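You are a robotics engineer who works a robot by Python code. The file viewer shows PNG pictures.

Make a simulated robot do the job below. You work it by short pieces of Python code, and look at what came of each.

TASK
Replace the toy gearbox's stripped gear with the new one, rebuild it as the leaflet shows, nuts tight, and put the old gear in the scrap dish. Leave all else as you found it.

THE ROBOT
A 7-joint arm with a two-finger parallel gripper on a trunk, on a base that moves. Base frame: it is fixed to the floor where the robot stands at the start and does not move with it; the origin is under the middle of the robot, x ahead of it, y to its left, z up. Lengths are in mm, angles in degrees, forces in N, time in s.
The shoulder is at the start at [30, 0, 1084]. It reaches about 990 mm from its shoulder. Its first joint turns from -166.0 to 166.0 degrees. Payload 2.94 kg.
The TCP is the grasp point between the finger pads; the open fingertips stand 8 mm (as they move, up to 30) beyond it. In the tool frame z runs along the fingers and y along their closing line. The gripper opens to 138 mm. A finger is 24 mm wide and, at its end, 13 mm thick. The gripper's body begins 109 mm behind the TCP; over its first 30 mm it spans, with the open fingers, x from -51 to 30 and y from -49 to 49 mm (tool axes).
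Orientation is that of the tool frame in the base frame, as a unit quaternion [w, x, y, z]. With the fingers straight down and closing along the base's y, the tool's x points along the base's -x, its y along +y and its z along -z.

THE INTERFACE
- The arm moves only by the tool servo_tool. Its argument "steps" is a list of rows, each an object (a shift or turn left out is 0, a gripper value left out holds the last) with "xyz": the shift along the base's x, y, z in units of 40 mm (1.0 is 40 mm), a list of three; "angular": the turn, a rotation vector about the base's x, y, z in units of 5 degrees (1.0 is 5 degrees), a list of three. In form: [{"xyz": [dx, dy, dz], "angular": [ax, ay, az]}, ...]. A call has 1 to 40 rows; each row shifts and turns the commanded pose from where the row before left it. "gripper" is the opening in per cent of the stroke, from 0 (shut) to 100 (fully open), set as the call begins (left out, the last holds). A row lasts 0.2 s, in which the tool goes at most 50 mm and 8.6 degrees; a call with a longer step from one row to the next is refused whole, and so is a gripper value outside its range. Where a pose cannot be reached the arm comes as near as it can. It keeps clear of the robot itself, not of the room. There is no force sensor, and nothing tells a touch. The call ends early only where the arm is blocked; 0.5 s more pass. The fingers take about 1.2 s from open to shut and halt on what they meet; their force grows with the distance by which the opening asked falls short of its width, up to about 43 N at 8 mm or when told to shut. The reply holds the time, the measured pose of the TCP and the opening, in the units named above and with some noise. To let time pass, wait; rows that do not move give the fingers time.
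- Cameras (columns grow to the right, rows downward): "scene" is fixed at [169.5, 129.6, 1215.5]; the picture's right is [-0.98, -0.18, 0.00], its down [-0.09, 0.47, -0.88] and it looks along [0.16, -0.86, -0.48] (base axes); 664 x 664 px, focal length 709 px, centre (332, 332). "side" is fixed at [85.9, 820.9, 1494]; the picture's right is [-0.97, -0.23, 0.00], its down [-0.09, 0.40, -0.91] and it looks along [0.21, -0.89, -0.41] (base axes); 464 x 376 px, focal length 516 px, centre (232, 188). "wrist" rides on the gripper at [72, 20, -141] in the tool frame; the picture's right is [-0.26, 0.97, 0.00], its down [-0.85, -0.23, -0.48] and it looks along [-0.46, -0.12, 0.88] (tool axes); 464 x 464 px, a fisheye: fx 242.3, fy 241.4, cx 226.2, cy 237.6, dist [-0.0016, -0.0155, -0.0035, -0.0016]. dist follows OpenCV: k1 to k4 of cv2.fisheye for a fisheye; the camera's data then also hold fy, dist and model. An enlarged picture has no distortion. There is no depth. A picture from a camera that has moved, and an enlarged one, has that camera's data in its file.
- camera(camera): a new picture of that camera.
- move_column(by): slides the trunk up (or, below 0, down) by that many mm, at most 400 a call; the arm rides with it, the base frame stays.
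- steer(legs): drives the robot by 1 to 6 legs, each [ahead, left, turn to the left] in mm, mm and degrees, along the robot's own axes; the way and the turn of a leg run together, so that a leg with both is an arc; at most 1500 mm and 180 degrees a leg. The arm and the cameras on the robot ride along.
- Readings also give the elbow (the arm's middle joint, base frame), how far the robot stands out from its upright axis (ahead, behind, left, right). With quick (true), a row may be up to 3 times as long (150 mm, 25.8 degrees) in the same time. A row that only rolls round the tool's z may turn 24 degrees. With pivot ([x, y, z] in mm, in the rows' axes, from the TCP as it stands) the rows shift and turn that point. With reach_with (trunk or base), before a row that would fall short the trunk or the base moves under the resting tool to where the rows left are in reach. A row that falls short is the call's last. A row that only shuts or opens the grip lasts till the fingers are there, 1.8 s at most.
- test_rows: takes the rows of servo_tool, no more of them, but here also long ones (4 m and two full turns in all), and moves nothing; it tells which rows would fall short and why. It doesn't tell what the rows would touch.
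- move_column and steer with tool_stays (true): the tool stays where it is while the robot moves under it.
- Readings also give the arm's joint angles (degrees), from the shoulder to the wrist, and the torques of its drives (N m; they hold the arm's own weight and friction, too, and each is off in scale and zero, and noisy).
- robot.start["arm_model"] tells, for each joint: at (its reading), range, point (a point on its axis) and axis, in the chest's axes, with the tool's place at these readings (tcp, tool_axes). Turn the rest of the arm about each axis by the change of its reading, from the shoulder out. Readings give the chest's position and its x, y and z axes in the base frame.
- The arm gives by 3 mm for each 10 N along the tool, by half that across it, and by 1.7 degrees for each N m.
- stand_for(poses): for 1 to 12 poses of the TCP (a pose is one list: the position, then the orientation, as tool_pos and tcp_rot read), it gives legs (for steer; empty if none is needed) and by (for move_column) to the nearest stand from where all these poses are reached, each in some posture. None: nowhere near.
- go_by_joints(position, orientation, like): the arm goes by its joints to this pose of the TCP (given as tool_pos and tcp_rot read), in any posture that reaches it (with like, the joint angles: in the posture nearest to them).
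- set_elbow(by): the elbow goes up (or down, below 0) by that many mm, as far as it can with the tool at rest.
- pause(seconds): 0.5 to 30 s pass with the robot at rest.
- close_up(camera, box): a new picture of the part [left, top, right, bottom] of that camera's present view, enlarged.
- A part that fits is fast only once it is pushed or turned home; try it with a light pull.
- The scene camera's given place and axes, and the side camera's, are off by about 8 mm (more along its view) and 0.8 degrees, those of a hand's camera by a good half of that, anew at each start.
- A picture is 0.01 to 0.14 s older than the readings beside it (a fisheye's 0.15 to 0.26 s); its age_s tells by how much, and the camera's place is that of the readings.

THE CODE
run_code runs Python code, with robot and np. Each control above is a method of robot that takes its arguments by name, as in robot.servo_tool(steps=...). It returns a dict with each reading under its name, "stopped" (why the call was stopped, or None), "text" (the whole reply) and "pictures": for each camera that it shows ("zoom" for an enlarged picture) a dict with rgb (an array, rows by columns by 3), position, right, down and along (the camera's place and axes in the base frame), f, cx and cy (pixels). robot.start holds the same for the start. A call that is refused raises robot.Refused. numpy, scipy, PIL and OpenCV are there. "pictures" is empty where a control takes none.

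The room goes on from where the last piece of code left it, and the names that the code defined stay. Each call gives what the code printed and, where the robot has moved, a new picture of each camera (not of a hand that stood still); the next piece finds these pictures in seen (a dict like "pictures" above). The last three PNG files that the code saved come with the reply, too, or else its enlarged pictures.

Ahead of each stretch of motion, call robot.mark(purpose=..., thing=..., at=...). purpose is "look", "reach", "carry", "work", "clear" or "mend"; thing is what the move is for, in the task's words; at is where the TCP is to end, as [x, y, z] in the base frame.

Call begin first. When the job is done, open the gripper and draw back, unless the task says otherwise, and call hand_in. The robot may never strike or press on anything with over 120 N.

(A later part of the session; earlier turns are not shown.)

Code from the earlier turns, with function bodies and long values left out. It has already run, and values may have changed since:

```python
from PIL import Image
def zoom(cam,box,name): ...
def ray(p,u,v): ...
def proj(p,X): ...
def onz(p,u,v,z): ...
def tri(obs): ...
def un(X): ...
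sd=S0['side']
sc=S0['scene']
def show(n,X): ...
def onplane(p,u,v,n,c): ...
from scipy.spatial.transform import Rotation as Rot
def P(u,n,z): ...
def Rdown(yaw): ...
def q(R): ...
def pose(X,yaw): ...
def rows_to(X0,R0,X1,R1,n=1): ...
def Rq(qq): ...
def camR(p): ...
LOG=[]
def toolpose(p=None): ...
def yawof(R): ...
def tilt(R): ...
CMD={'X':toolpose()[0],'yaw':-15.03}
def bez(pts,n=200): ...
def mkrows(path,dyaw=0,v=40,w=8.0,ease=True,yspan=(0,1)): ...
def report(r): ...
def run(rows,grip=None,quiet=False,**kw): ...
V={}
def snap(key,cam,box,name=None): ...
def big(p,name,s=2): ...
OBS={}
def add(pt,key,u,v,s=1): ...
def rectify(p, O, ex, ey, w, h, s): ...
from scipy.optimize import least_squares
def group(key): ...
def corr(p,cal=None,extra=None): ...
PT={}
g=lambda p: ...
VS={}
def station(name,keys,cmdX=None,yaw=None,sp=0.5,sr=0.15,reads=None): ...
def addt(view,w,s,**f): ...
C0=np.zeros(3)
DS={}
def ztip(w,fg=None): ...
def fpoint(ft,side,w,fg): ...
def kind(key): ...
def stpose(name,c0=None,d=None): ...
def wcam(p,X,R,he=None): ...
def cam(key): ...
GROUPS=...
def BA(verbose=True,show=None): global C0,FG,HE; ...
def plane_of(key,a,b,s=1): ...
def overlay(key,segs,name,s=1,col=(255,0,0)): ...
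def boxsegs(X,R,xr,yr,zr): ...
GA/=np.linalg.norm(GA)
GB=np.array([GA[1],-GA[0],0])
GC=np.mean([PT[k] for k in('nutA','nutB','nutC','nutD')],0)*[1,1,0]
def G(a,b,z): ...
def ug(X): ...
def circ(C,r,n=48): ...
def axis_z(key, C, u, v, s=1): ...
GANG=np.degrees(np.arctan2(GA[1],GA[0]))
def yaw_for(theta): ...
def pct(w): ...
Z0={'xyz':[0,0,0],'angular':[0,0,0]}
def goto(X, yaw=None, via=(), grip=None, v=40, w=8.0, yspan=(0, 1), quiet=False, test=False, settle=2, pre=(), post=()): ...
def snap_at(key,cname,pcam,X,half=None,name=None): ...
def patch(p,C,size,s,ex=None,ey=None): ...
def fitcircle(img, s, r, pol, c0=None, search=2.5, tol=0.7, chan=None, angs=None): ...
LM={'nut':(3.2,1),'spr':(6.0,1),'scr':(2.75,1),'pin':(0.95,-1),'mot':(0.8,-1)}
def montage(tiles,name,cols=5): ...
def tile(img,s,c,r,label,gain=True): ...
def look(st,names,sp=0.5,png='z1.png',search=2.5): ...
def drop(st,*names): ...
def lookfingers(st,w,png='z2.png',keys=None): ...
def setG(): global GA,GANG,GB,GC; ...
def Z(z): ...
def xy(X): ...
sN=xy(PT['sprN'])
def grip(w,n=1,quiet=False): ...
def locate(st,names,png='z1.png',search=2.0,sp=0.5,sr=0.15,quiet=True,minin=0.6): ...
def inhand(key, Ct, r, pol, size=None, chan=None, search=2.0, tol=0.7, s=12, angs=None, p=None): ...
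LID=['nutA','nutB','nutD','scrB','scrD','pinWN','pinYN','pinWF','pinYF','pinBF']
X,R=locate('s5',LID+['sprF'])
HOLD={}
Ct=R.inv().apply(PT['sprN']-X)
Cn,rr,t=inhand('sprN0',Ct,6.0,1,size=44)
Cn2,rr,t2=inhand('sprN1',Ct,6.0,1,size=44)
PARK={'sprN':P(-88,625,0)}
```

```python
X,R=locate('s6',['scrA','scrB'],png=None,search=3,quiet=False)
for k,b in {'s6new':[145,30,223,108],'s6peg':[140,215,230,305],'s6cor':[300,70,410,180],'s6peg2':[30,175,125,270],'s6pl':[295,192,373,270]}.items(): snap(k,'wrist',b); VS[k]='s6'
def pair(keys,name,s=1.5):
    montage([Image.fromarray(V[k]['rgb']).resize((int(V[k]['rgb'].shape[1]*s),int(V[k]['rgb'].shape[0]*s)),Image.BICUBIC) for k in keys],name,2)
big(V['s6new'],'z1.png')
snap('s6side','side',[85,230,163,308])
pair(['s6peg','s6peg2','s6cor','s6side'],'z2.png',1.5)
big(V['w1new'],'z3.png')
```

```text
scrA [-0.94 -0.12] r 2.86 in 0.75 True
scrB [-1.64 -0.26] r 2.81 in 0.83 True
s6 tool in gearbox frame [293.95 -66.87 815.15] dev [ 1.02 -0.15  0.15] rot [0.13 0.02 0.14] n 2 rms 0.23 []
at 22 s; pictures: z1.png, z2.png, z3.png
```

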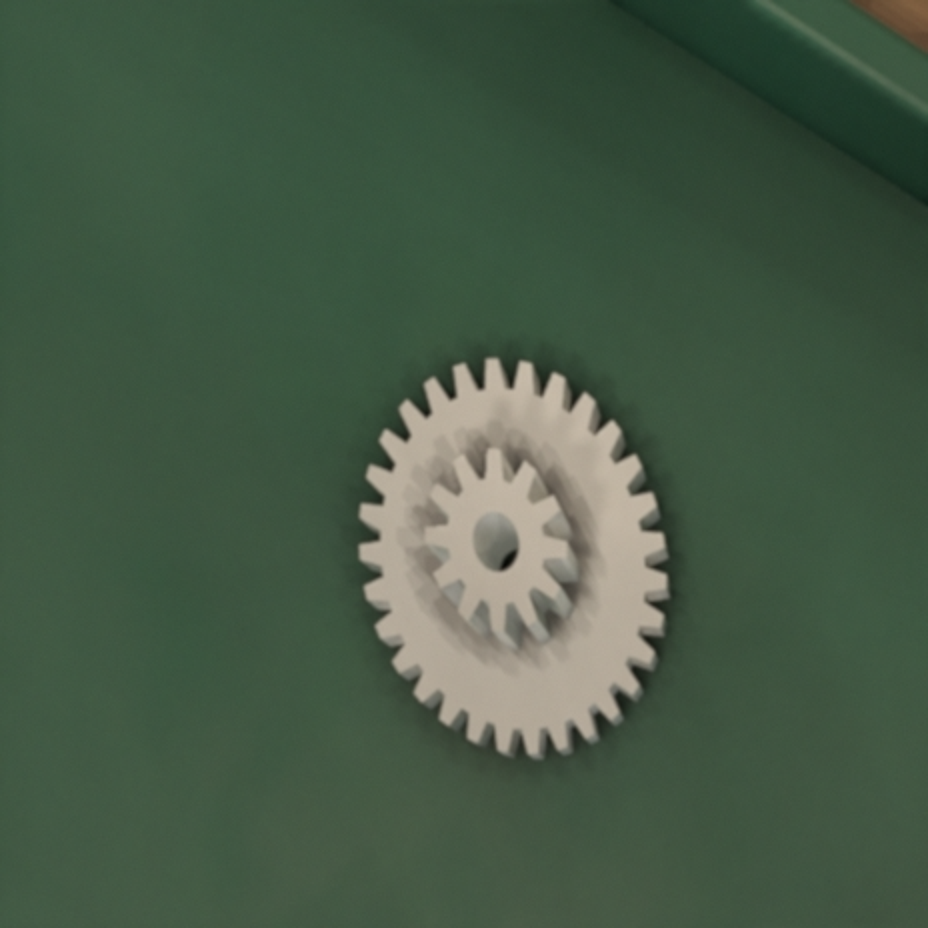

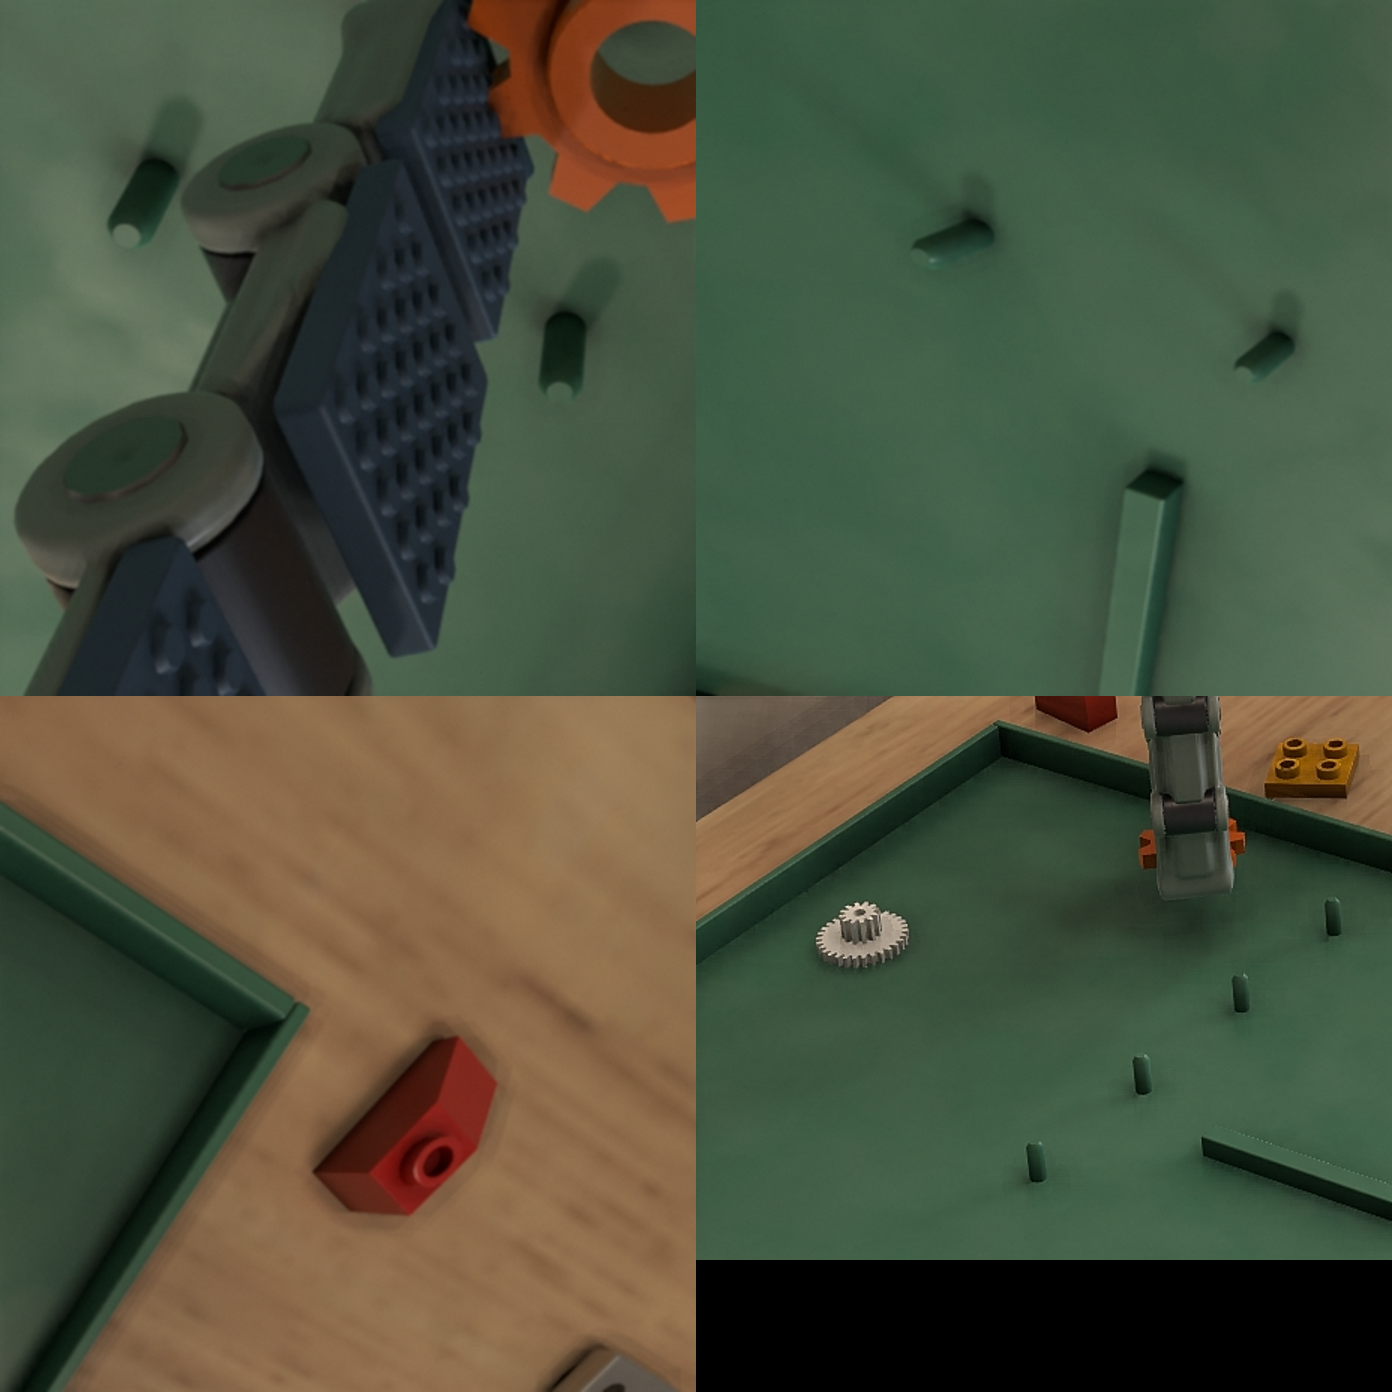

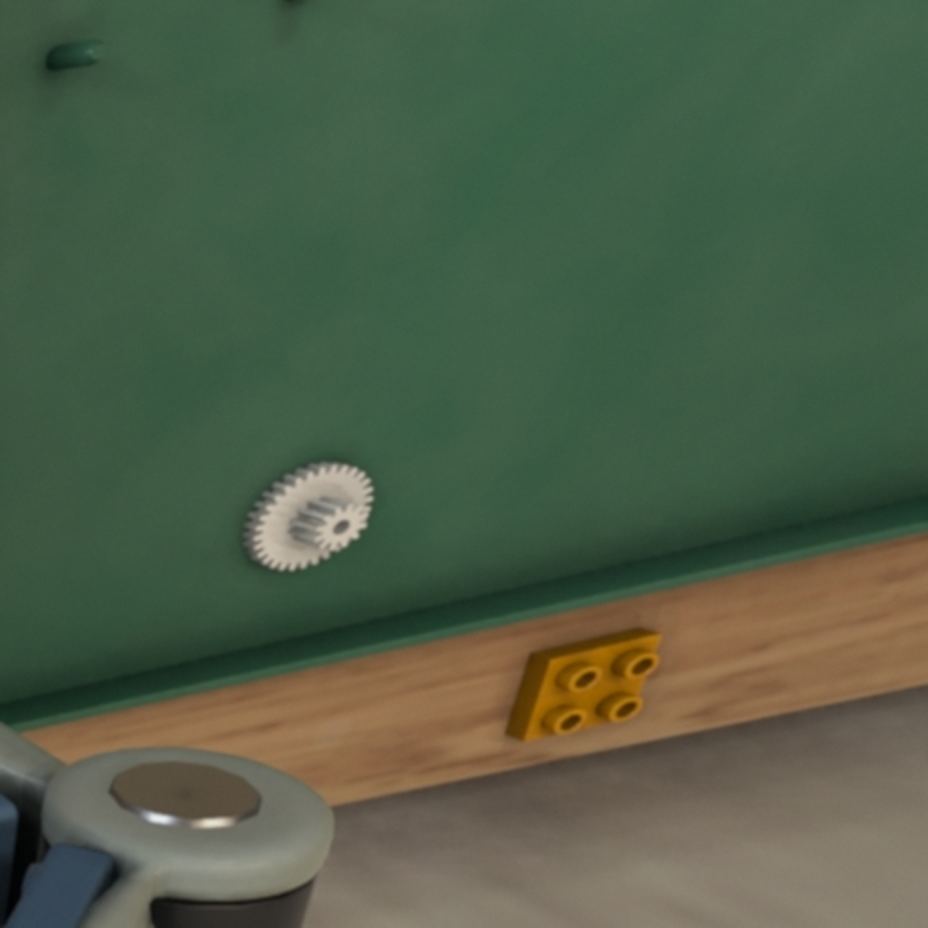

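```python
add('new','s6new',496,542,2); add('new','w1new',342,527,2); add('new','s6side',860-696,913-696,1.5)
add('top1','s6peg',560,392,1.5); add('top2','s6peg',126,236,1.5); add('top3','s6peg2',1243-696,374,1.5); add('top4','s6peg2',920-696,251,1.5)
for i,(a,b) in enumerate([(1332,900),(1240,976),(1142,1056),(1035,1143)]): add('top%d'%(i+1),'s6side',a-696,b-696,1.5)
add('top4','w1new',96,50,2); add('peg4','w1new',55,58,2)
add('peg1','s6peg',566,328,1.5); add('peg2','s6peg',160,175,1.5); add('peg3','s6peg2',1281-696,343,1.5); add('peg4','s6peg2',978-696,231,1.5)
GROUPS.append(['top1','top2','top3','top4'])
BA(show=['new','top1','top2','top3','top4','peg1','peg2','peg3','peg4','nutA','nutC','p44a'])
c=PT['new']
S=[circ(c,2.5),circ(c,7.5),circ(c-Z(9),7.5),circ(c-Z(9),16),circ(c-Z(13),16)]
overlay('s6side',S,'z1.png',3); overlay('s6new',S,'z2.png',2)
```

```text
cost 2810.3 273 he [  71.58   21.59 -137.74   -0.01   -0.23    0.22] +- [0.33 0.18 0.44 0.08 0.07 0.04]
scene [ 5.77 -6.49  6.49  0.13  0.24 -0.41] side [-11.48   4.52  13.66  -0.11  -0.03   0.64] c0 [1.35 1.63 0.12] 
fg [ 13.    14.69  13.73 -76.24 -36.12  11.58   0.24  67.71  33.84] [0.25 0.11 0.11 0.41 0.4  0.18 0.23 1.46 0.7 ] ztip [np.float64(27.0), np.float64(28.5), np.float64(29.4), np.float64(29.8), np.float64(28.9), np.float64(25.5)]
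s0 [-0.46  2.29  1.59] [-0.11 -0.03  0.02]
s1 [-0.02  0.91  1.51] [0.62 0.49 0.07]
s3 [-0.83 -0.14  0.98] [-0.02  0.19  0.  ]
s4 [0.56 0.1  0.13] [0.07 0.25 0.01]
s5 [ 0.08 -0.18 -0.39] [0.07 0.26 0.02]
s6 [ 0.32 -0.03 -1.05] [-0.07 -0.72  0.03]
s4_motF 0.27 []; s4_motN 0.16 []; s4_nutA 0.27 []; s4_nutB 0.33 []; s4_nutD 0.19 []; s4_pinBF 0.14 []; s4_pinBN 0.19 []; s4_pinWF 0.12 []; s4_pinWN 0.14 []; s4_pinYF 0.10 []; s4_pinYN 0.29 []; s4_scrB 0.25 []; s4_scrD 0.14 []; s4_sprF 0.26 []; s4_sprN 0.03 []; s5_nutA 0.03 []; s5_nutB 0.13 []; s5_nutD 0.19 []; s5_pinBF 0.01 []; s5_pinWF 0.24 []; s5_pinWN 0.23 []; s5_pinYF 0.11 []; s5_pinYN 0.14 []; s5_scrB 0.27 []; s5_scrD 0.17 []; s5_sprF 0.08 []; s6_scrA 0.17 []; s6_scrB 0.70 []; s6new 0.63 []; s6peg 0.27 []; s6peg2 3.13 [('top4', [8.3, -2.5])]; s6side 1.97 [('new', [2.2, -2.6]), ('top4', [-0.7, -4.8])]; sA 0.92 []; sB 1.14 [('scrC', [0.1, -2.6])]; w1A 1.09 []; w1L 0.60 []; w1R 0.43 []; w1leaf 0.62 []; w1new 214.62 [('peg4', [353.7, -93.7]), ('top4', [366.3, -91.1])]; w1tray 3.85 [('peg2', [-3.0, 3.3]), ('peg3', [-5.0, 3.9]), ('peg4', [-8.7, 6.1])]; w3a 0.35 []; w3b 0.34 []; w3c 0.18 []; w3leaf 0.74 []; w3left 0.70 []; z2 0.41 []; zs1 1.26 [('scrA', [2.3, 1.0])]; zs2 1.06 []; zsc 0.82 []; zw1 0.67 []; Ts4_fd-1 0.39 []; Ts4_fd1 0.34 []; Ts4_fm-1 0.92 []; Ts4_fm1 0.22 []; TsH1 1.84 [(('d', 1), [1.1, -4.9])]; TsH3 1.60 [(('d', 1), [1.0, 3.6])]; Tw1fl 0.96 []; Tw1fr 0.94 []; Tw3fl 0.68 []; Tw3fr 0.63 []; 
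nutC [-464.41  663.36  846.62] [0.37 0.39 0.51]
nutA [-297.64  664.87  846.81] [0.34 0.35 0.5 ]
p44a [-421.01  424.28  765.25] [0.73 0.88 0.74]
peg1 [-97.62 574.98 765.39] [0.54 0.44 0.7 ]
peg2 [-44.04 575.93 765.45] [0.55 0.51 0.71]
peg3 [  9.64 576.02 765.44] [0.59 0.65 0.71]
peg4 [ 62.56 577.09 765.43] [0.62 0.82 0.72]
new [-15.38 716.33 781.52] [0.53 0.54 0.99]
top1 [-97.49 574.93 779.01] [0.6  0.44 0.76]
top2 [-43.7  575.29 779.01] [0.59 0.51 0.76]
top3 [  9.82 575.86 779.  ] [0.61 0.67 0.76]
top4 [ 60.92 579.07 778.98] [0.67 0.96 0.76]
at 22 s; pictures: z1.png, z2.png
```

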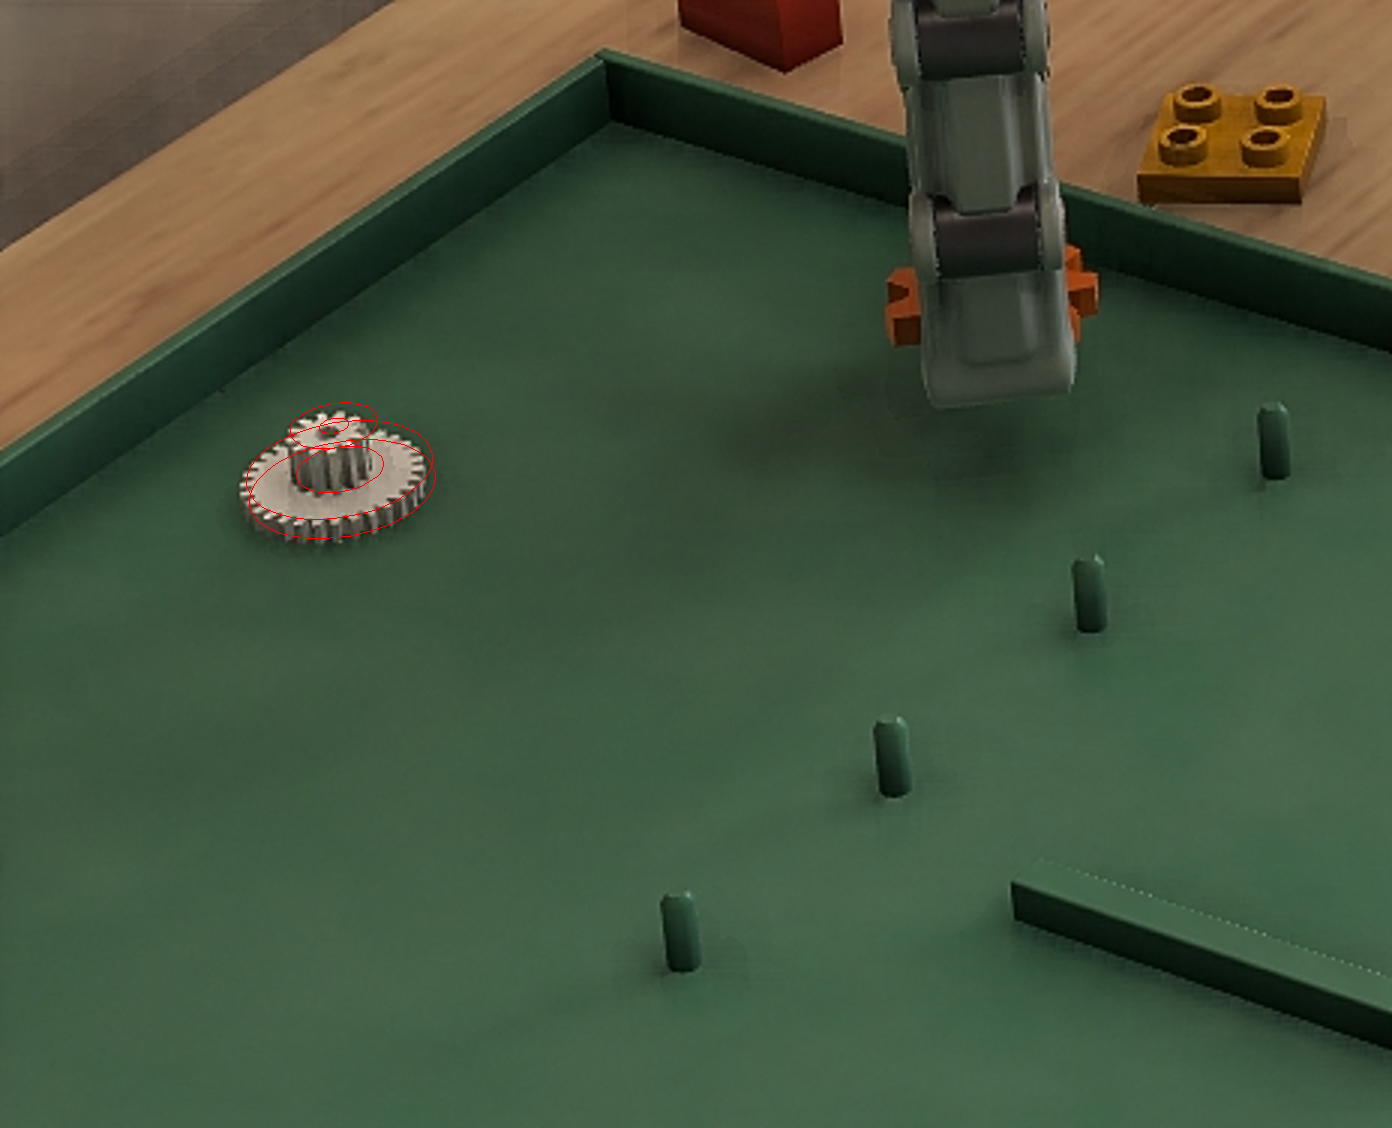

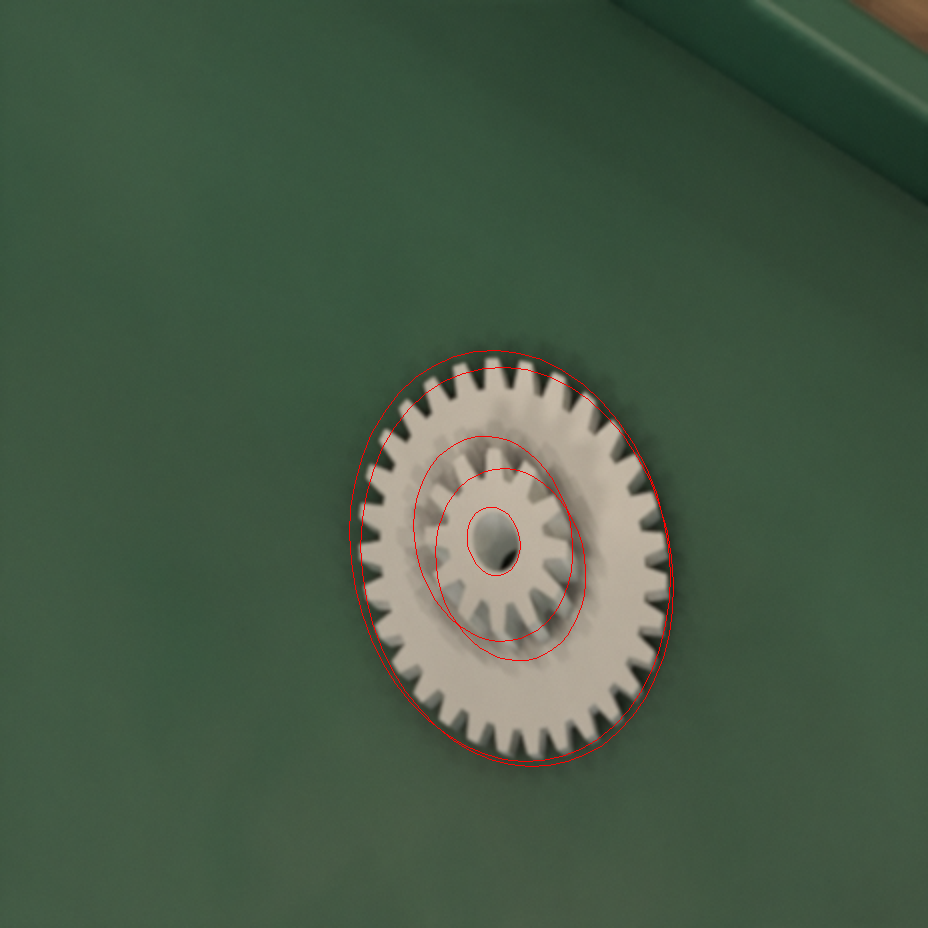

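```python
OBS['top1']['w1new']=OBS['top4'].pop('w1new'); OBS['peg1']['w1new']=OBS['peg4'].pop('w1new')
BA(show=['new','top1','top2','top3','top4','peg1','peg2','peg3','peg4','nutA','nutC','p44a','sprN','sprF']); setG()
c=PT['new']
S=[circ(c,2.3),circ(c,7),circ(c-Z(10),7),circ(c-Z(10),16),circ(c-Z(14),16)]
p=snap('s6side2','side',[68,240,130,302])
overlay('s6side2',S,'z1.png',3)
```

```text
cost 69.0 273 he [  71.95   21.9  -138.04   -0.06   -0.32    0.21] +- [0.33 0.17 0.44 0.08 0.06 0.04]
scene [ 4.21 -1.94  3.38  0.4   0.42 -0.46] side [-7.84  1.   -2.93 -0.23 -0.1   0.19] c0 [1.37 1.6  0.12] 
fg [ 13.23  14.8   13.83 -76.64 -36.44  11.63   0.4   66.2   34.43] [0.25 0.11 0.1  0.41 0.4  0.18 0.23 1.34 0.66] ztip [np.float64(27.0), np.float64(28.6), np.float64(29.6), np.float64(30.0), np.float64(29.2), np.float64(25.7)]
s0 [-0.36  1.41  0.77] [-0.04 -0.03  0.02]
s1 [1.68 0.32 0.64] [ 0.44  0.01 -0.14]
s3 [-0.66 -0.12  0.62] [-0.14 -0.01  0.06]
s4 [ 0.34  0.13 -0.08] [0.05 0.05 0.05]
s5 [-0.2  -0.17 -0.7 ] [0.06 0.07 0.06]
s6 [0.46 0.07 0.01] [ 0.01 -0.14  0.04]
s4_motF 0.37 []; s4_motN 0.16 []; s4_nutA 0.30 []; s4_nutB 0.24 []; s4_nutD 0.11 []; s4_pinBF 0.13 []; s4_pinBN 0.07 []; s4_pinWF 0.08 []; s4_pinWN 0.10 []; s4_pinYF 0.07 []; s4_pinYN 0.25 []; s4_scrB 0.12 []; s4_scrD 0.05 []; s4_sprF 0.25 []; s4_sprN 0.20 []; s5_nutA 0.04 []; s5_nutB 0.04 []; s5_nutD 0.16 []; s5_pinBF 0.04 []; s5_pinWF 0.24 []; s5_pinWN 0.14 []; s5_pinYF 0.09 []; s5_pinYN 0.05 []; s5_scrB 0.11 []; s5_scrD 0.09 []; s5_sprF 0.02 []; s6_scrA 0.17 []; s6_scrB 0.45 []; s6new 0.06 []; s6peg 0.15 []; s6peg2 0.21 []; s6side 0.60 []; sA 0.63 []; sB 0.58 []; w1A 0.47 []; w1L 0.54 []; w1R 0.49 []; w1leaf 0.68 []; w1new 0.38 []; w1tray 0.49 []; w3a 0.19 []; w3b 0.15 []; w3c 0.12 []; w3leaf 0.35 []; w3left 0.49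 []; z2 0.32 []; zs1 0.78 []; zs2 0.43 []; zsc 0.78 []; zw1 0.61 []; Ts4_fd-1 0.24 []; Ts4_fd1 0.34 []; Ts4_fm-1 0.39 []; Ts4_fm1 0.10 []; TsH1 1.38 [(('d', 1), [0.8, -3.3])]; TsH3 1.33 [(('d', 1), [0.3, 2.7]), (('tb', 1), [-0.6, -2.4])]; Tw1fl 0.96 []; Tw1fr 0.69 []; Tw3fl 0.42 []; Tw3fr 0.64 []; 
nutC [-465.    663.24  845.7 ] [0.37 0.39 0.51]
sprN [-420.18  663.62  844.84] [0.34 0.33 0.52]
sprF [-420.62  713.56  844.93] [0.34 0.33 0.53]
nutA [-297.24  664.7   845.74] [0.34 0.34 0.5 ]
p44a [-421.32  423.43  764.06] [0.71 0.88 0.74]
peg1 [-97.4  573.14 763.5 ] [0.48 0.44 0.63]
peg2 [-42.86 573.71 763.53] [0.52 0.5  0.65]
peg3 [ 12.04 573.64 763.52] [0.56 0.61 0.65]
peg4 [ 67.04 573.74 763.52] [0.59 0.74 0.65]
new [-12.99 717.68 776.14] [0.51 0.53 0.83]
top1 [-97.44 572.78 777.06] [0.49 0.44 0.63]
top2 [-42.58 572.79 777.04] [0.53 0.5  0.65]
top3 [ 12.42 572.97 777.05] [0.57 0.62 0.65]
top4 [ 67.27 574.2  777.01] [0.6  0.76 0.65]
at 22 s; pictures: z1.png
```

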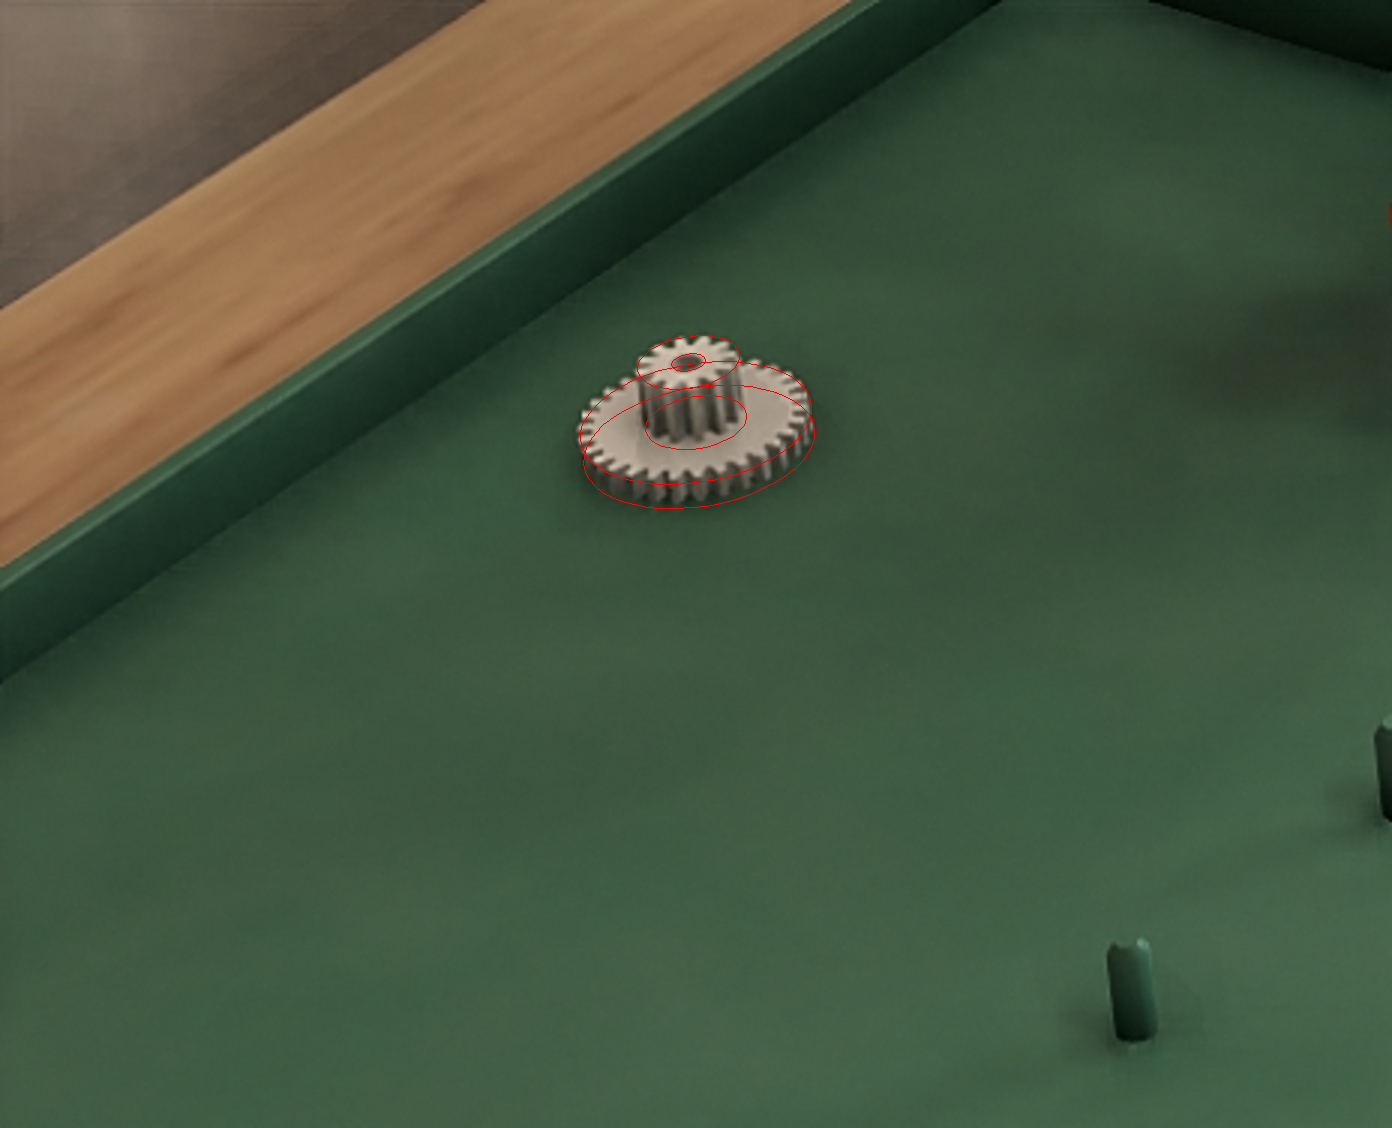

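```python
ZF=763.1
r=goto(PARK['sprN']+Z(ZF+30.5),v=10,settle=0)
robot.mark(purpose='clear',thing='near orange sprocket',at=(PARK['sprN']+Z(ZF+30.5)).tolist())
r=grip(47,3)
PARKED={'sprN':dict(cmd=CMD['X'].copy(),yaw=CMD['yaw'])}
Cn,rr,t=inhand('sprN2',[0.5,0,20.5],10.5,0,size=50); t.save('z1.png')
Cn,rr,t=inhand('sprN0b',[0.5,0,18.15],10.5,0,size=50,p=V['sprN1'])
snap_at('tmp','side',corr(sd),PARK['sprN']+Z(775),name='z2.png')
```

```text
t 22.4 stopped None grip 34.9 read [-88.36 624.13 794.1 ] cam-tcp [-88.04 626.15 794.48] cmd [-89.36 623.39 793.48] yaw -155.56/-155.59 tilt [0.09 0.04]
   J [-17.7, 46.2, -0.3, 93.0, 0.4, 40.9, 157.6] tq [-0.43, -19.48, 0.6, -5.74, 0.02, -0.26, -0.02] chest [12.6, -261.0, 1083.6]
t 23.4 stopped None grip 47.1 read [-88.39 624.04 794.1 ] cam-tcp [-88.07 626.1  794.46] cmd [-89.36 623.39 793.48] yaw -155.56/-155.59 tilt [0.11 0.03]
   J [-17.7, 46.2, -0.4, 93.0, 0.4, 40.8, 157.6] tq [-1.01, -20.37, 1.39, -5.48, 0.1, -0.09, -0.07] chest [12.6, -261.0, 1083.6]
sprN2 in hand [-0.39 -0.79 20.5 ] r 10.28 in 0.93
sprN0b in hand [ 0.67  0.05 18.15] r 10.47 in 0.72
at 23 s; pictures: scene, wrist, side, z1.png, z2.png
```

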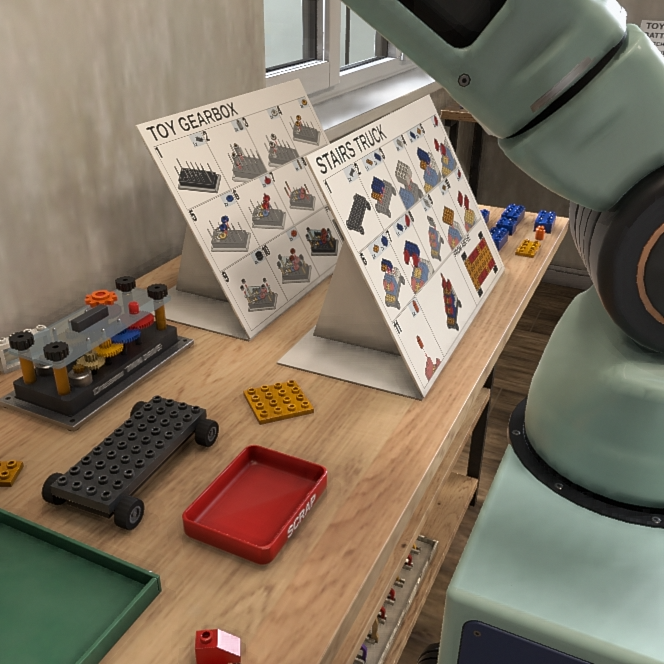

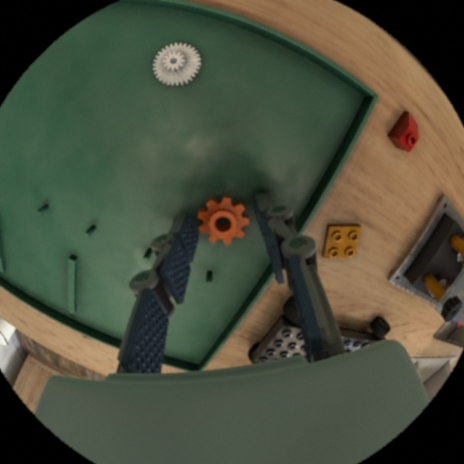

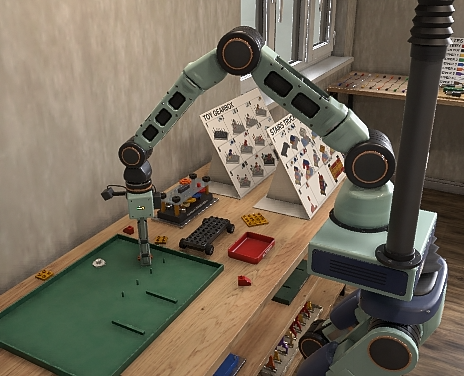

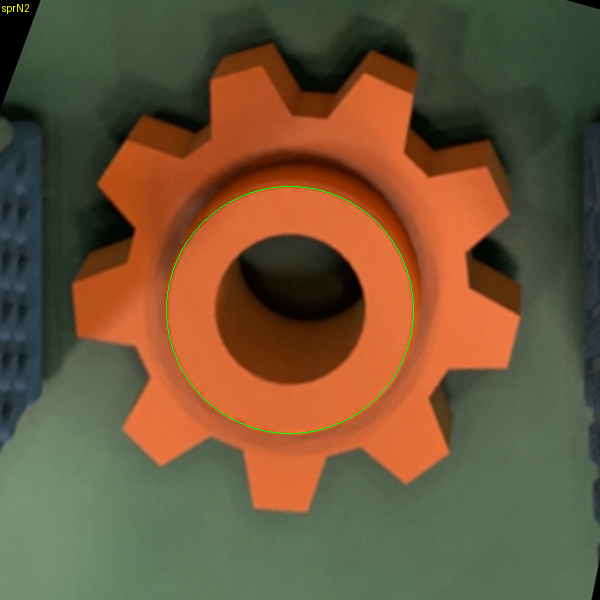

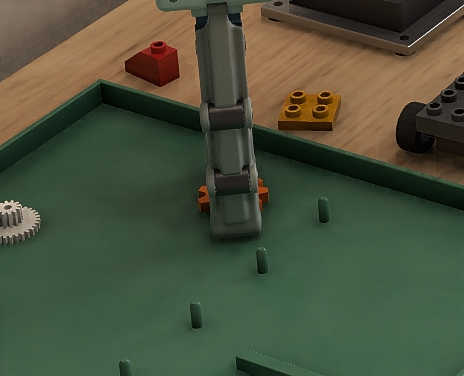

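```python
def arcpath(X0,X1,ztop,rad=45):
    # straight up, rounded corner, level, rounded corner, straight down
    X0=np.array(X0,float);X1=np.array(X1,float); h=xy(X1-X0); L=np.linalg.norm(h); e=h/L
    A=xy(X0)+Z(ztop);B=xy(X1)+Z(ztop)
    def rr(dz): return min(max(dz*0.6,0),rad*2)
    v0=min(rad*(1+(ztop-X0[2]>80)),(ztop-X0[2])*0.65); v1=min(rad*(1+(ztop-X1[2]>80)),(ztop-X1[2])*0.65)
    h0=min(L/2,max(v0*1.3,20));h1=min(L/2,max(v1*1.3,20))
    return np.vstack([X0[None],bez([A-Z(v0),A,A+e*h0],30),bez([B-e*h1,B,B-Z(v1)],30),X1[None]])
def pathrows(path,dyaw=0,vmax=46,v0=10,v1=6,k=0.55,w=8.2,ymargin=(25,25)):
    path=np.array(path,float); s=np.r_[0,np.cumsum(np.linalg.norm(np.diff(path,axis=0),axis=1))]; L=s[-1]
    ss=np.linspace(0,L,600); v=np.minimum(vmax,np.minimum(v0+k*ss,v1+k*(L-ss)))
    a,b=min(ymargin[0],L*.3),L-min(ymargin[1],L*.3)
    if abs(dyaw)>1e-6: v=np.where((ss>=a)&(ss<=b),np.minimum(v,(b-a)/abs(dyaw)*w*.97),v)
    t=np.r_[0,np.cumsum(np.diff(ss)/v[:-1])]; n=int(np.ceil(t[-1]))
    while True:
        sk=np.interp(np.linspace(0,t[-1],n+1),t,ss); gk=np.clip((sk-a)/(b-a),0,1)*dyaw
        if np.max(np.abs(np.diff(gk)))<=8.5: break
        n+=1
    Xs=np.stack([np.interp(sk,s,path[:,i]) for i in range(3)],1)
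    return [{'xyz':((Xs[i+1]-Xs[i])/40).tolist(),'angular':[0,0,float((gk[i+1]-gk[i])/5)]} for i in range(n)]
def hop(X,yaw=None,ztop=915,grip=None,settle=0,test=False,quiet=False,**kw):
    dy=0 if yaw is None else yaw-CMD['yaw']
    rows=pathrows(arcpath(CMD['X'],X-C0,ztop),dy,**kw)+[Z0]*settle
    t=robot.test_rows(steps=rows[:40])['text']
    if test or not t.startswith('every'):
        print(len(rows),t); 
        for p in np.cumsum([r['xyz'] for r in rows],0)*40+CMD['X']: print(un(p))
        if not test: raise RuntimeError('not in reach')
        return
    return run(rows,grip=grip,quiet=quiet)
sF=xy(PT['sprF'])
robot.mark(purpose='reach',thing='far orange sprocket',at=(sF+Z(863.5)).tolist())
r=hop(sF+Z(863.5),yaw_for(100),ztop=920)
r=grip(0,2)
X,R=locate('s7',['nutA','nutB','scrB','scrA','pinWN','pinYN','pinBN','pinWF','pinYF','pinBF','nutC','nutD'])
Ct=R.inv().apply(PT['sprF']-X); print(Ct)
Cn,rr,t=inhand('sprF0',Ct,6.16,1,size=50); t.save('z2.png')
HOLD['sprF']=dict(X=X,R=R,cmd=CMD['X'].copy(),yaw=CMD['yaw'],C=Cn)
```

```text
t 26.7 stopped None grip 47.1 read [-421.91  713.43  863.2 ] cam-tcp [-420.27  712.64  863.63] cmd [-421.98  711.96  863.38] yaw -115.67/-115.58 tilt [0.11 0.08]
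   J [19.0, 52.0, 5.6, 67.8, -5.0, 60.4, 87.5] tq [-0.61, -24.06, 2.19, -7.11, 0.11, -0.22, -0.04] chest [12.6, -261.0, 1083.8]
t 27.6 stopped None grip 34.2 read [-421.79  713.5   863.3 ] cam-tcp [-420.22  712.7   863.73] cmd [-421.98  711.96  863.38] yaw -115.66/-115.58 tilt [0.13 0.06]
   J [19.0, 52.0, 5.6, 67.8, -5.0, 60.3, 87.5] tq [-0.4, -23.1, 1.42, -7.01, 0.04, -0.1, -0.04] chest [12.7, -261.0, 1083.8]
scrA [0.51 2.71] r 2.01 in 0.38 False
pinBF [0.7  1.86] r 1.18 in 0.60 False
nutC [-0.16  0.86] r 2.97 in 0.51 False
s7 tool in gearbox frame [-39.06  24.55 863.69] dev [-0.01 -0.41  0.19] rot [-0.13  0.01 -0.09] n 9 rms 0.18 []
[ 0.07  0.36 18.76]
sprF0 in hand [-0.02  0.05 18.76] r 6.14 in 0.97
at 28 s; pictures: scene, wrist, side, z1.png, z2.png
```

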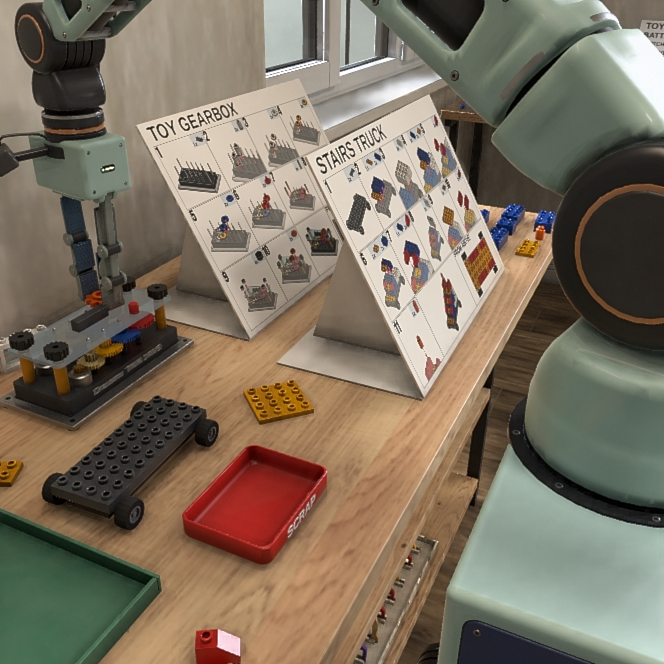

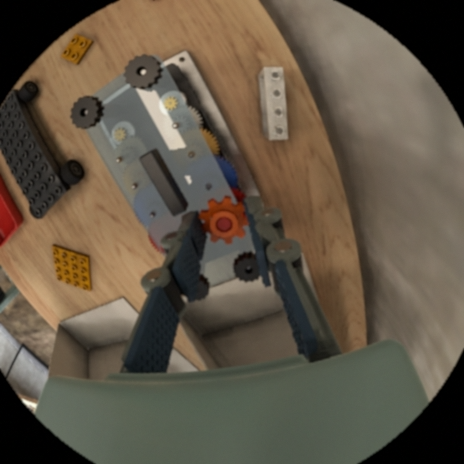

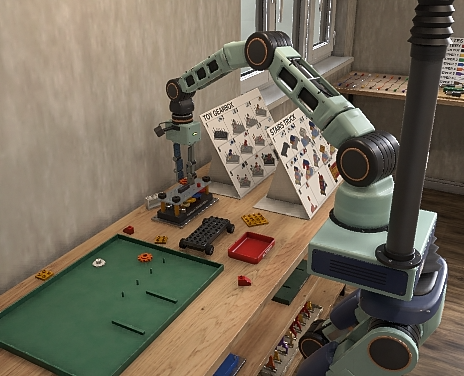

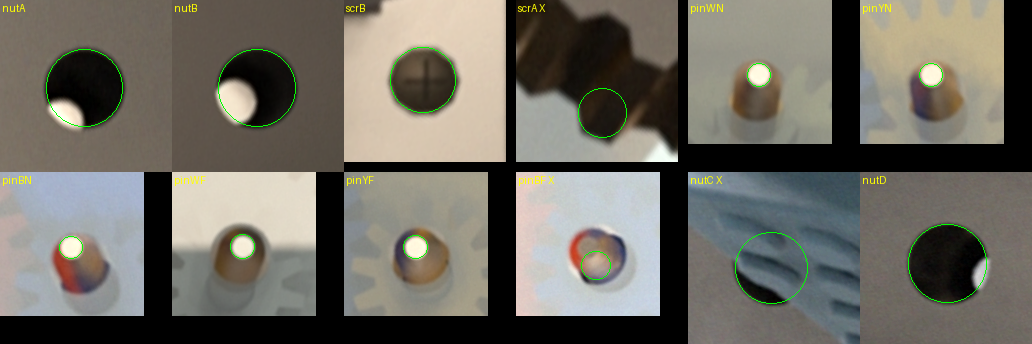

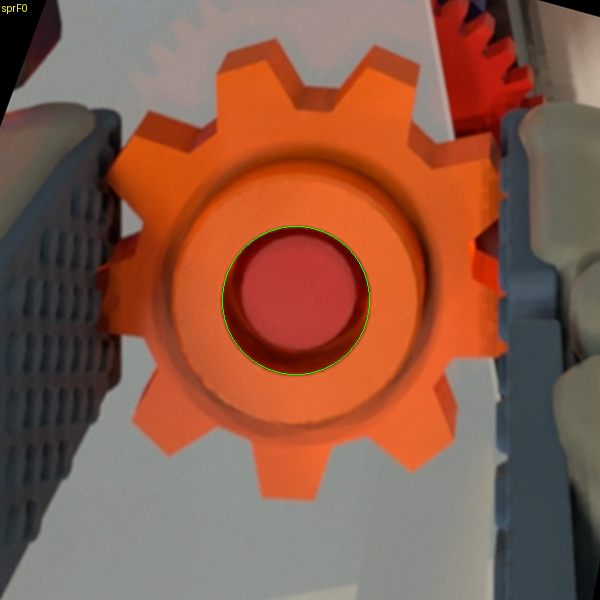

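```python
PARK['sprF']=P(-88,698,0)
robot.mark(purpose='carry',thing='far orange sprocket',at=(PARK['sprF']+Z(794)).tolist())
r=hop(PARK['sprF']+Z(ZF+31.0),ztop=920,v0=3,k=0.42,v1=4)
Cn,rr,t=inhand('sprF1',Ct,10.3,0,size=50); t.save('z1.png')
```

```text
t 31.8 stopped None grip 34.2 read [-88.46 698.   793.5 ] cam-tcp [-88.34 697.69 793.82] cmd [-89.36 696.39 793.98] yaw -115.65/-115.58 tilt [0.21 0.01]
   J [-10.8, 55.6, 7.7, 73.9, -8.2, 51.0, 120.9] tq [-0.25, -23.31, 1.81, -6.21, 0.1, -0.24, -0.1] chest [12.5, -261.0, 1084.2]
sprF1 in hand [ 0.02  0.05 18.76] r 10.08 in 0.99
at 32 s; pictures: scene, wrist, side, z1.png
```

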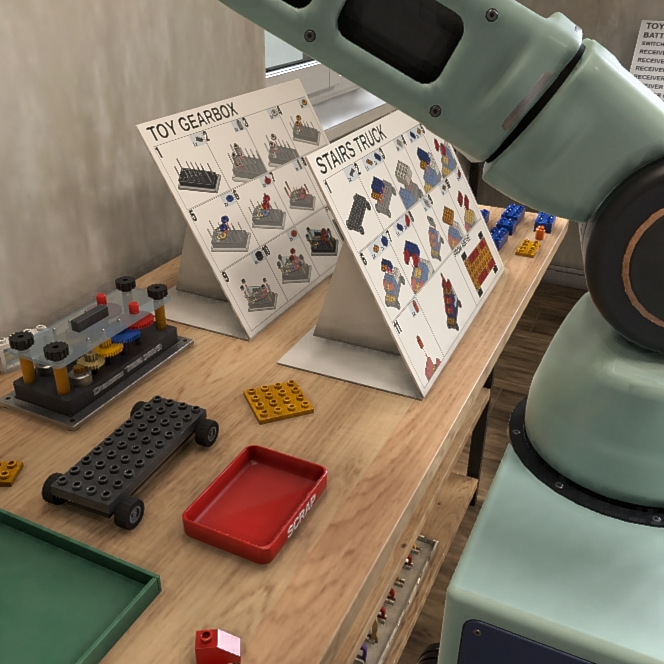

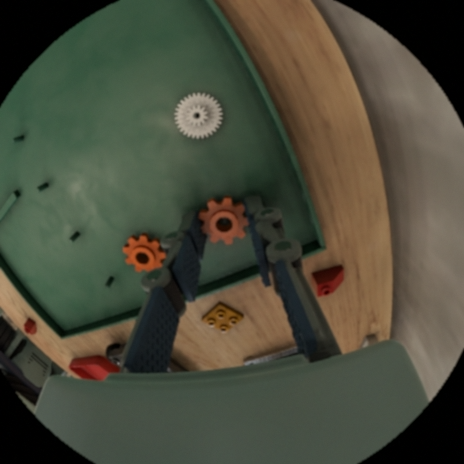

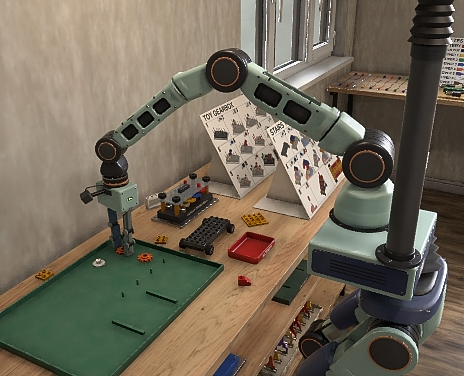

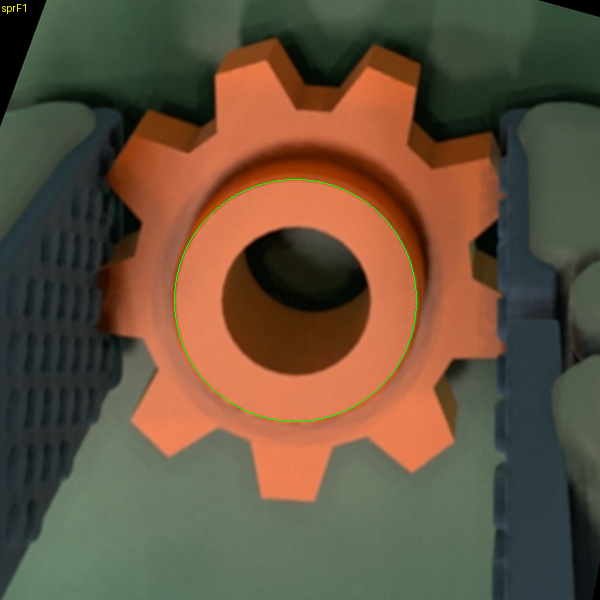

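```python
robot.mark(purpose='clear',thing='far orange sprocket',at=(CMD['X']+C0).tolist())
r=grip(47,2)
PARKED['sprF']=dict(cmd=CMD['X'].copy(),yaw=CMD['yaw'])
Cn,rr,t=inhand('sprF2',[0,0,19],10.1,0,size=50); t.save('z1.png')
LM['top']=(1.7,0); LM['new']=(2.2,1)
look('s8',['new'],png='z2.png')
# camera box reach, from the side-on scene picture at s4
X4,R4=stpose('s4'); n_=R4.apply([-0.267,0.964,0])
for px in [(15,131),(28,145),(35,116),(33,109)]:
    Xc=onplane(corr(sc),*px,n_,n_@X4); t_=R4.inv().apply(Xc-X4); print(t_,np.hypot(*t_[:2]))
# stud tips
for n,ob in {'A':[('w3a',276/2-9.3,429/2-1.9),('s7_nutA',None,None)]}.items(): pass
nA=xy(PT['nutA'])
hop(nA+Z(864.3),-182,ztop=915,test=True)
```

```text
t 32.6 stopped None grip 47.0 read [-88.84 698.1  793.4 ] cam-tcp [-88.64 697.74 793.79] cmd [-89.36 696.39 793.98] yaw -115.66/-115.58 tilt [0.2  0.05]
   J [-10.7, 55.6, 7.7, 73.9, -8.2, 50.9, 120.9] tq [-0.77, -23.33, 2.38, -6.47, 0.08, -0.13, -0.08] chest [12.6, -261.0, 1084.2]
sprF2 in hand [-0.06  0.03 19.  ] r 10.10 in 1.00
new [ 1.16 -1.25] r 2.20 in 0.93
[  96.42   26.71 -157.91] 100.05453754585238
[  85.81   23.77 -143.39] 89.04092979586291
[  73.02   20.22 -173.74] 75.76800967555249
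[  73.74   20.42 -180.83] 76.51914213870657
13 every row is in reach
[-89.36 696.39 806.34]
[-89.36 696.39 827.24]
[-91.78 696.   858.63]
[-106.23  693.7   887.47]
[-132.73  689.49  905.65]
[-164.    684.52  913.44]
[-196.22  679.39  915.  ]
[-228.51  674.25  915.  ]
[-260.8   669.12  914.89]
[-290.2   664.44  904.82]
[-298.5   663.12  884.97]
[-298.61  663.1   871.91]
[-298.61  663.1   864.18]
at 33 s; pictures: scene, wrist, side, z1.png, z2.png
```

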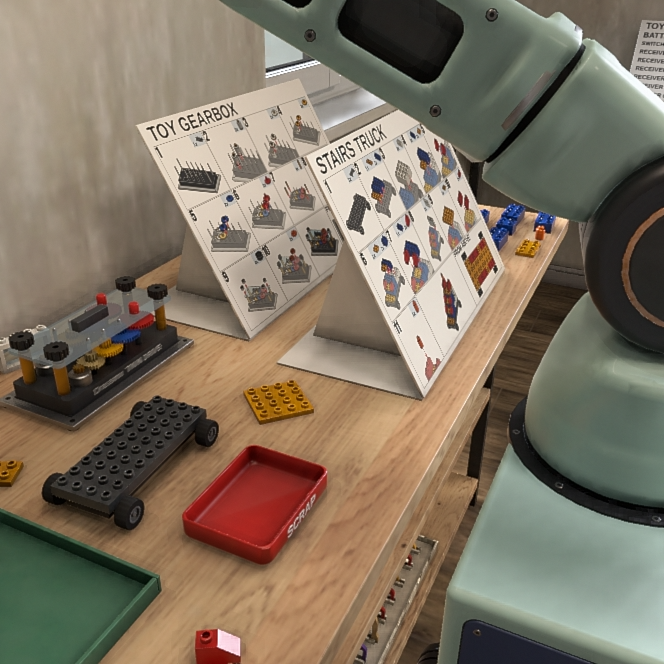

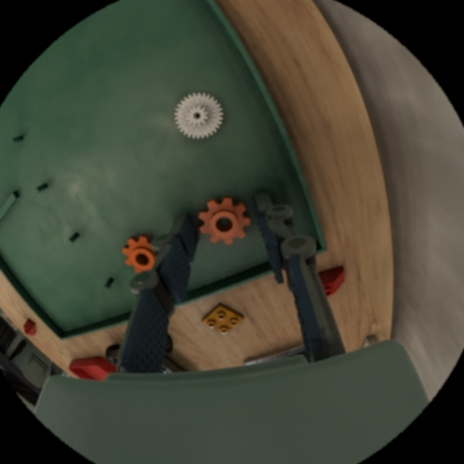

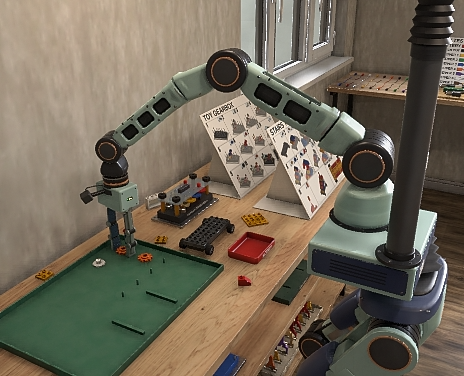

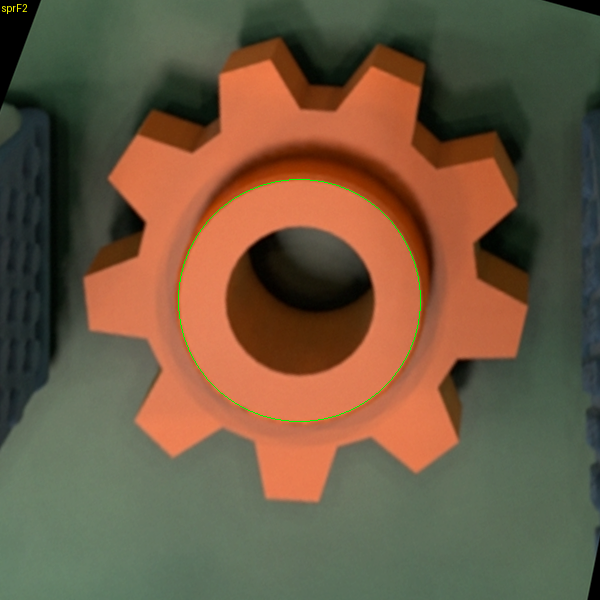

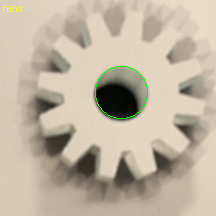

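```python
robot.mark(purpose='reach',thing='first nut',at=(nA+Z(864.3)).tolist())
r=hop(nA+Z(864.3),-182,ztop=915)
r=grip(0,2)
X,R=locate('s9',['nutB','nutC','nutD','scrB','scrD','scrC','pinWN','pinYN','pinBN','pinWF','pinYF','pinBF'])
Ct=R.inv().apply(PT['nutA']-X); print(Ct)
Cn,rr,t=inhand('nutA0',Ct,3.2,1,size=40,s=16); t.save('z2.png')
snap('nA0','scene',[0,300,111,411],'z3.png')
```

```text
t 35.6 stopped None grip 47.0 read [-296.98  663.95  862.8 ] cam-tcp [-297.94  665.46  863.15] cmd [-298.61  663.1   864.18] yaw 178.21/-182.00 tilt [-0.13  0.19]
   J [-0.6, 41.7, -8.2, 88.0, 7.1, 51.1, 156.7] tq [-0.83, -21.1, -0.18, -6.27, 0.07, -0.18, -0.07] chest [12.6, -261.0, 1084.1]
t 36.8 stopped None grip 24.3 read [-297.25  664.12  862.9 ] cam-tcp [-297.86  664.95  863.77] cmd [-298.61  663.1   864.18] yaw 178.14/-182.00 tilt [-0.05 -0.24]
   J [-0.9, 41.6, -8.4, 88.2, 6.9, 50.8, 157.0] tq [-0.07, -21.31, -0.44, -7.06, 0.02, -0.39, -0.09] chest [12.6, -260.9, 1084.1]
nutB [-0.23  1.11] r 2.72 in 0.56 False
scrC [-2.48 -0.12] r 2.55 in 0.51 False
s9 tool in gearbox frame [ 83.85 -25.44 864.35] dev [-0.04 -0.45  0.05] rot [ 0.15 -0.22  0.22] n 10 rms 0.18 []
[ 0.51  0.01 18.61]
nutA0 in hand [ 0.38  0.02 18.61] r 3.32 in 0.75
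at 37 s; pictures: scene, wrist, side, z1.png, z2.png, z3.png
```

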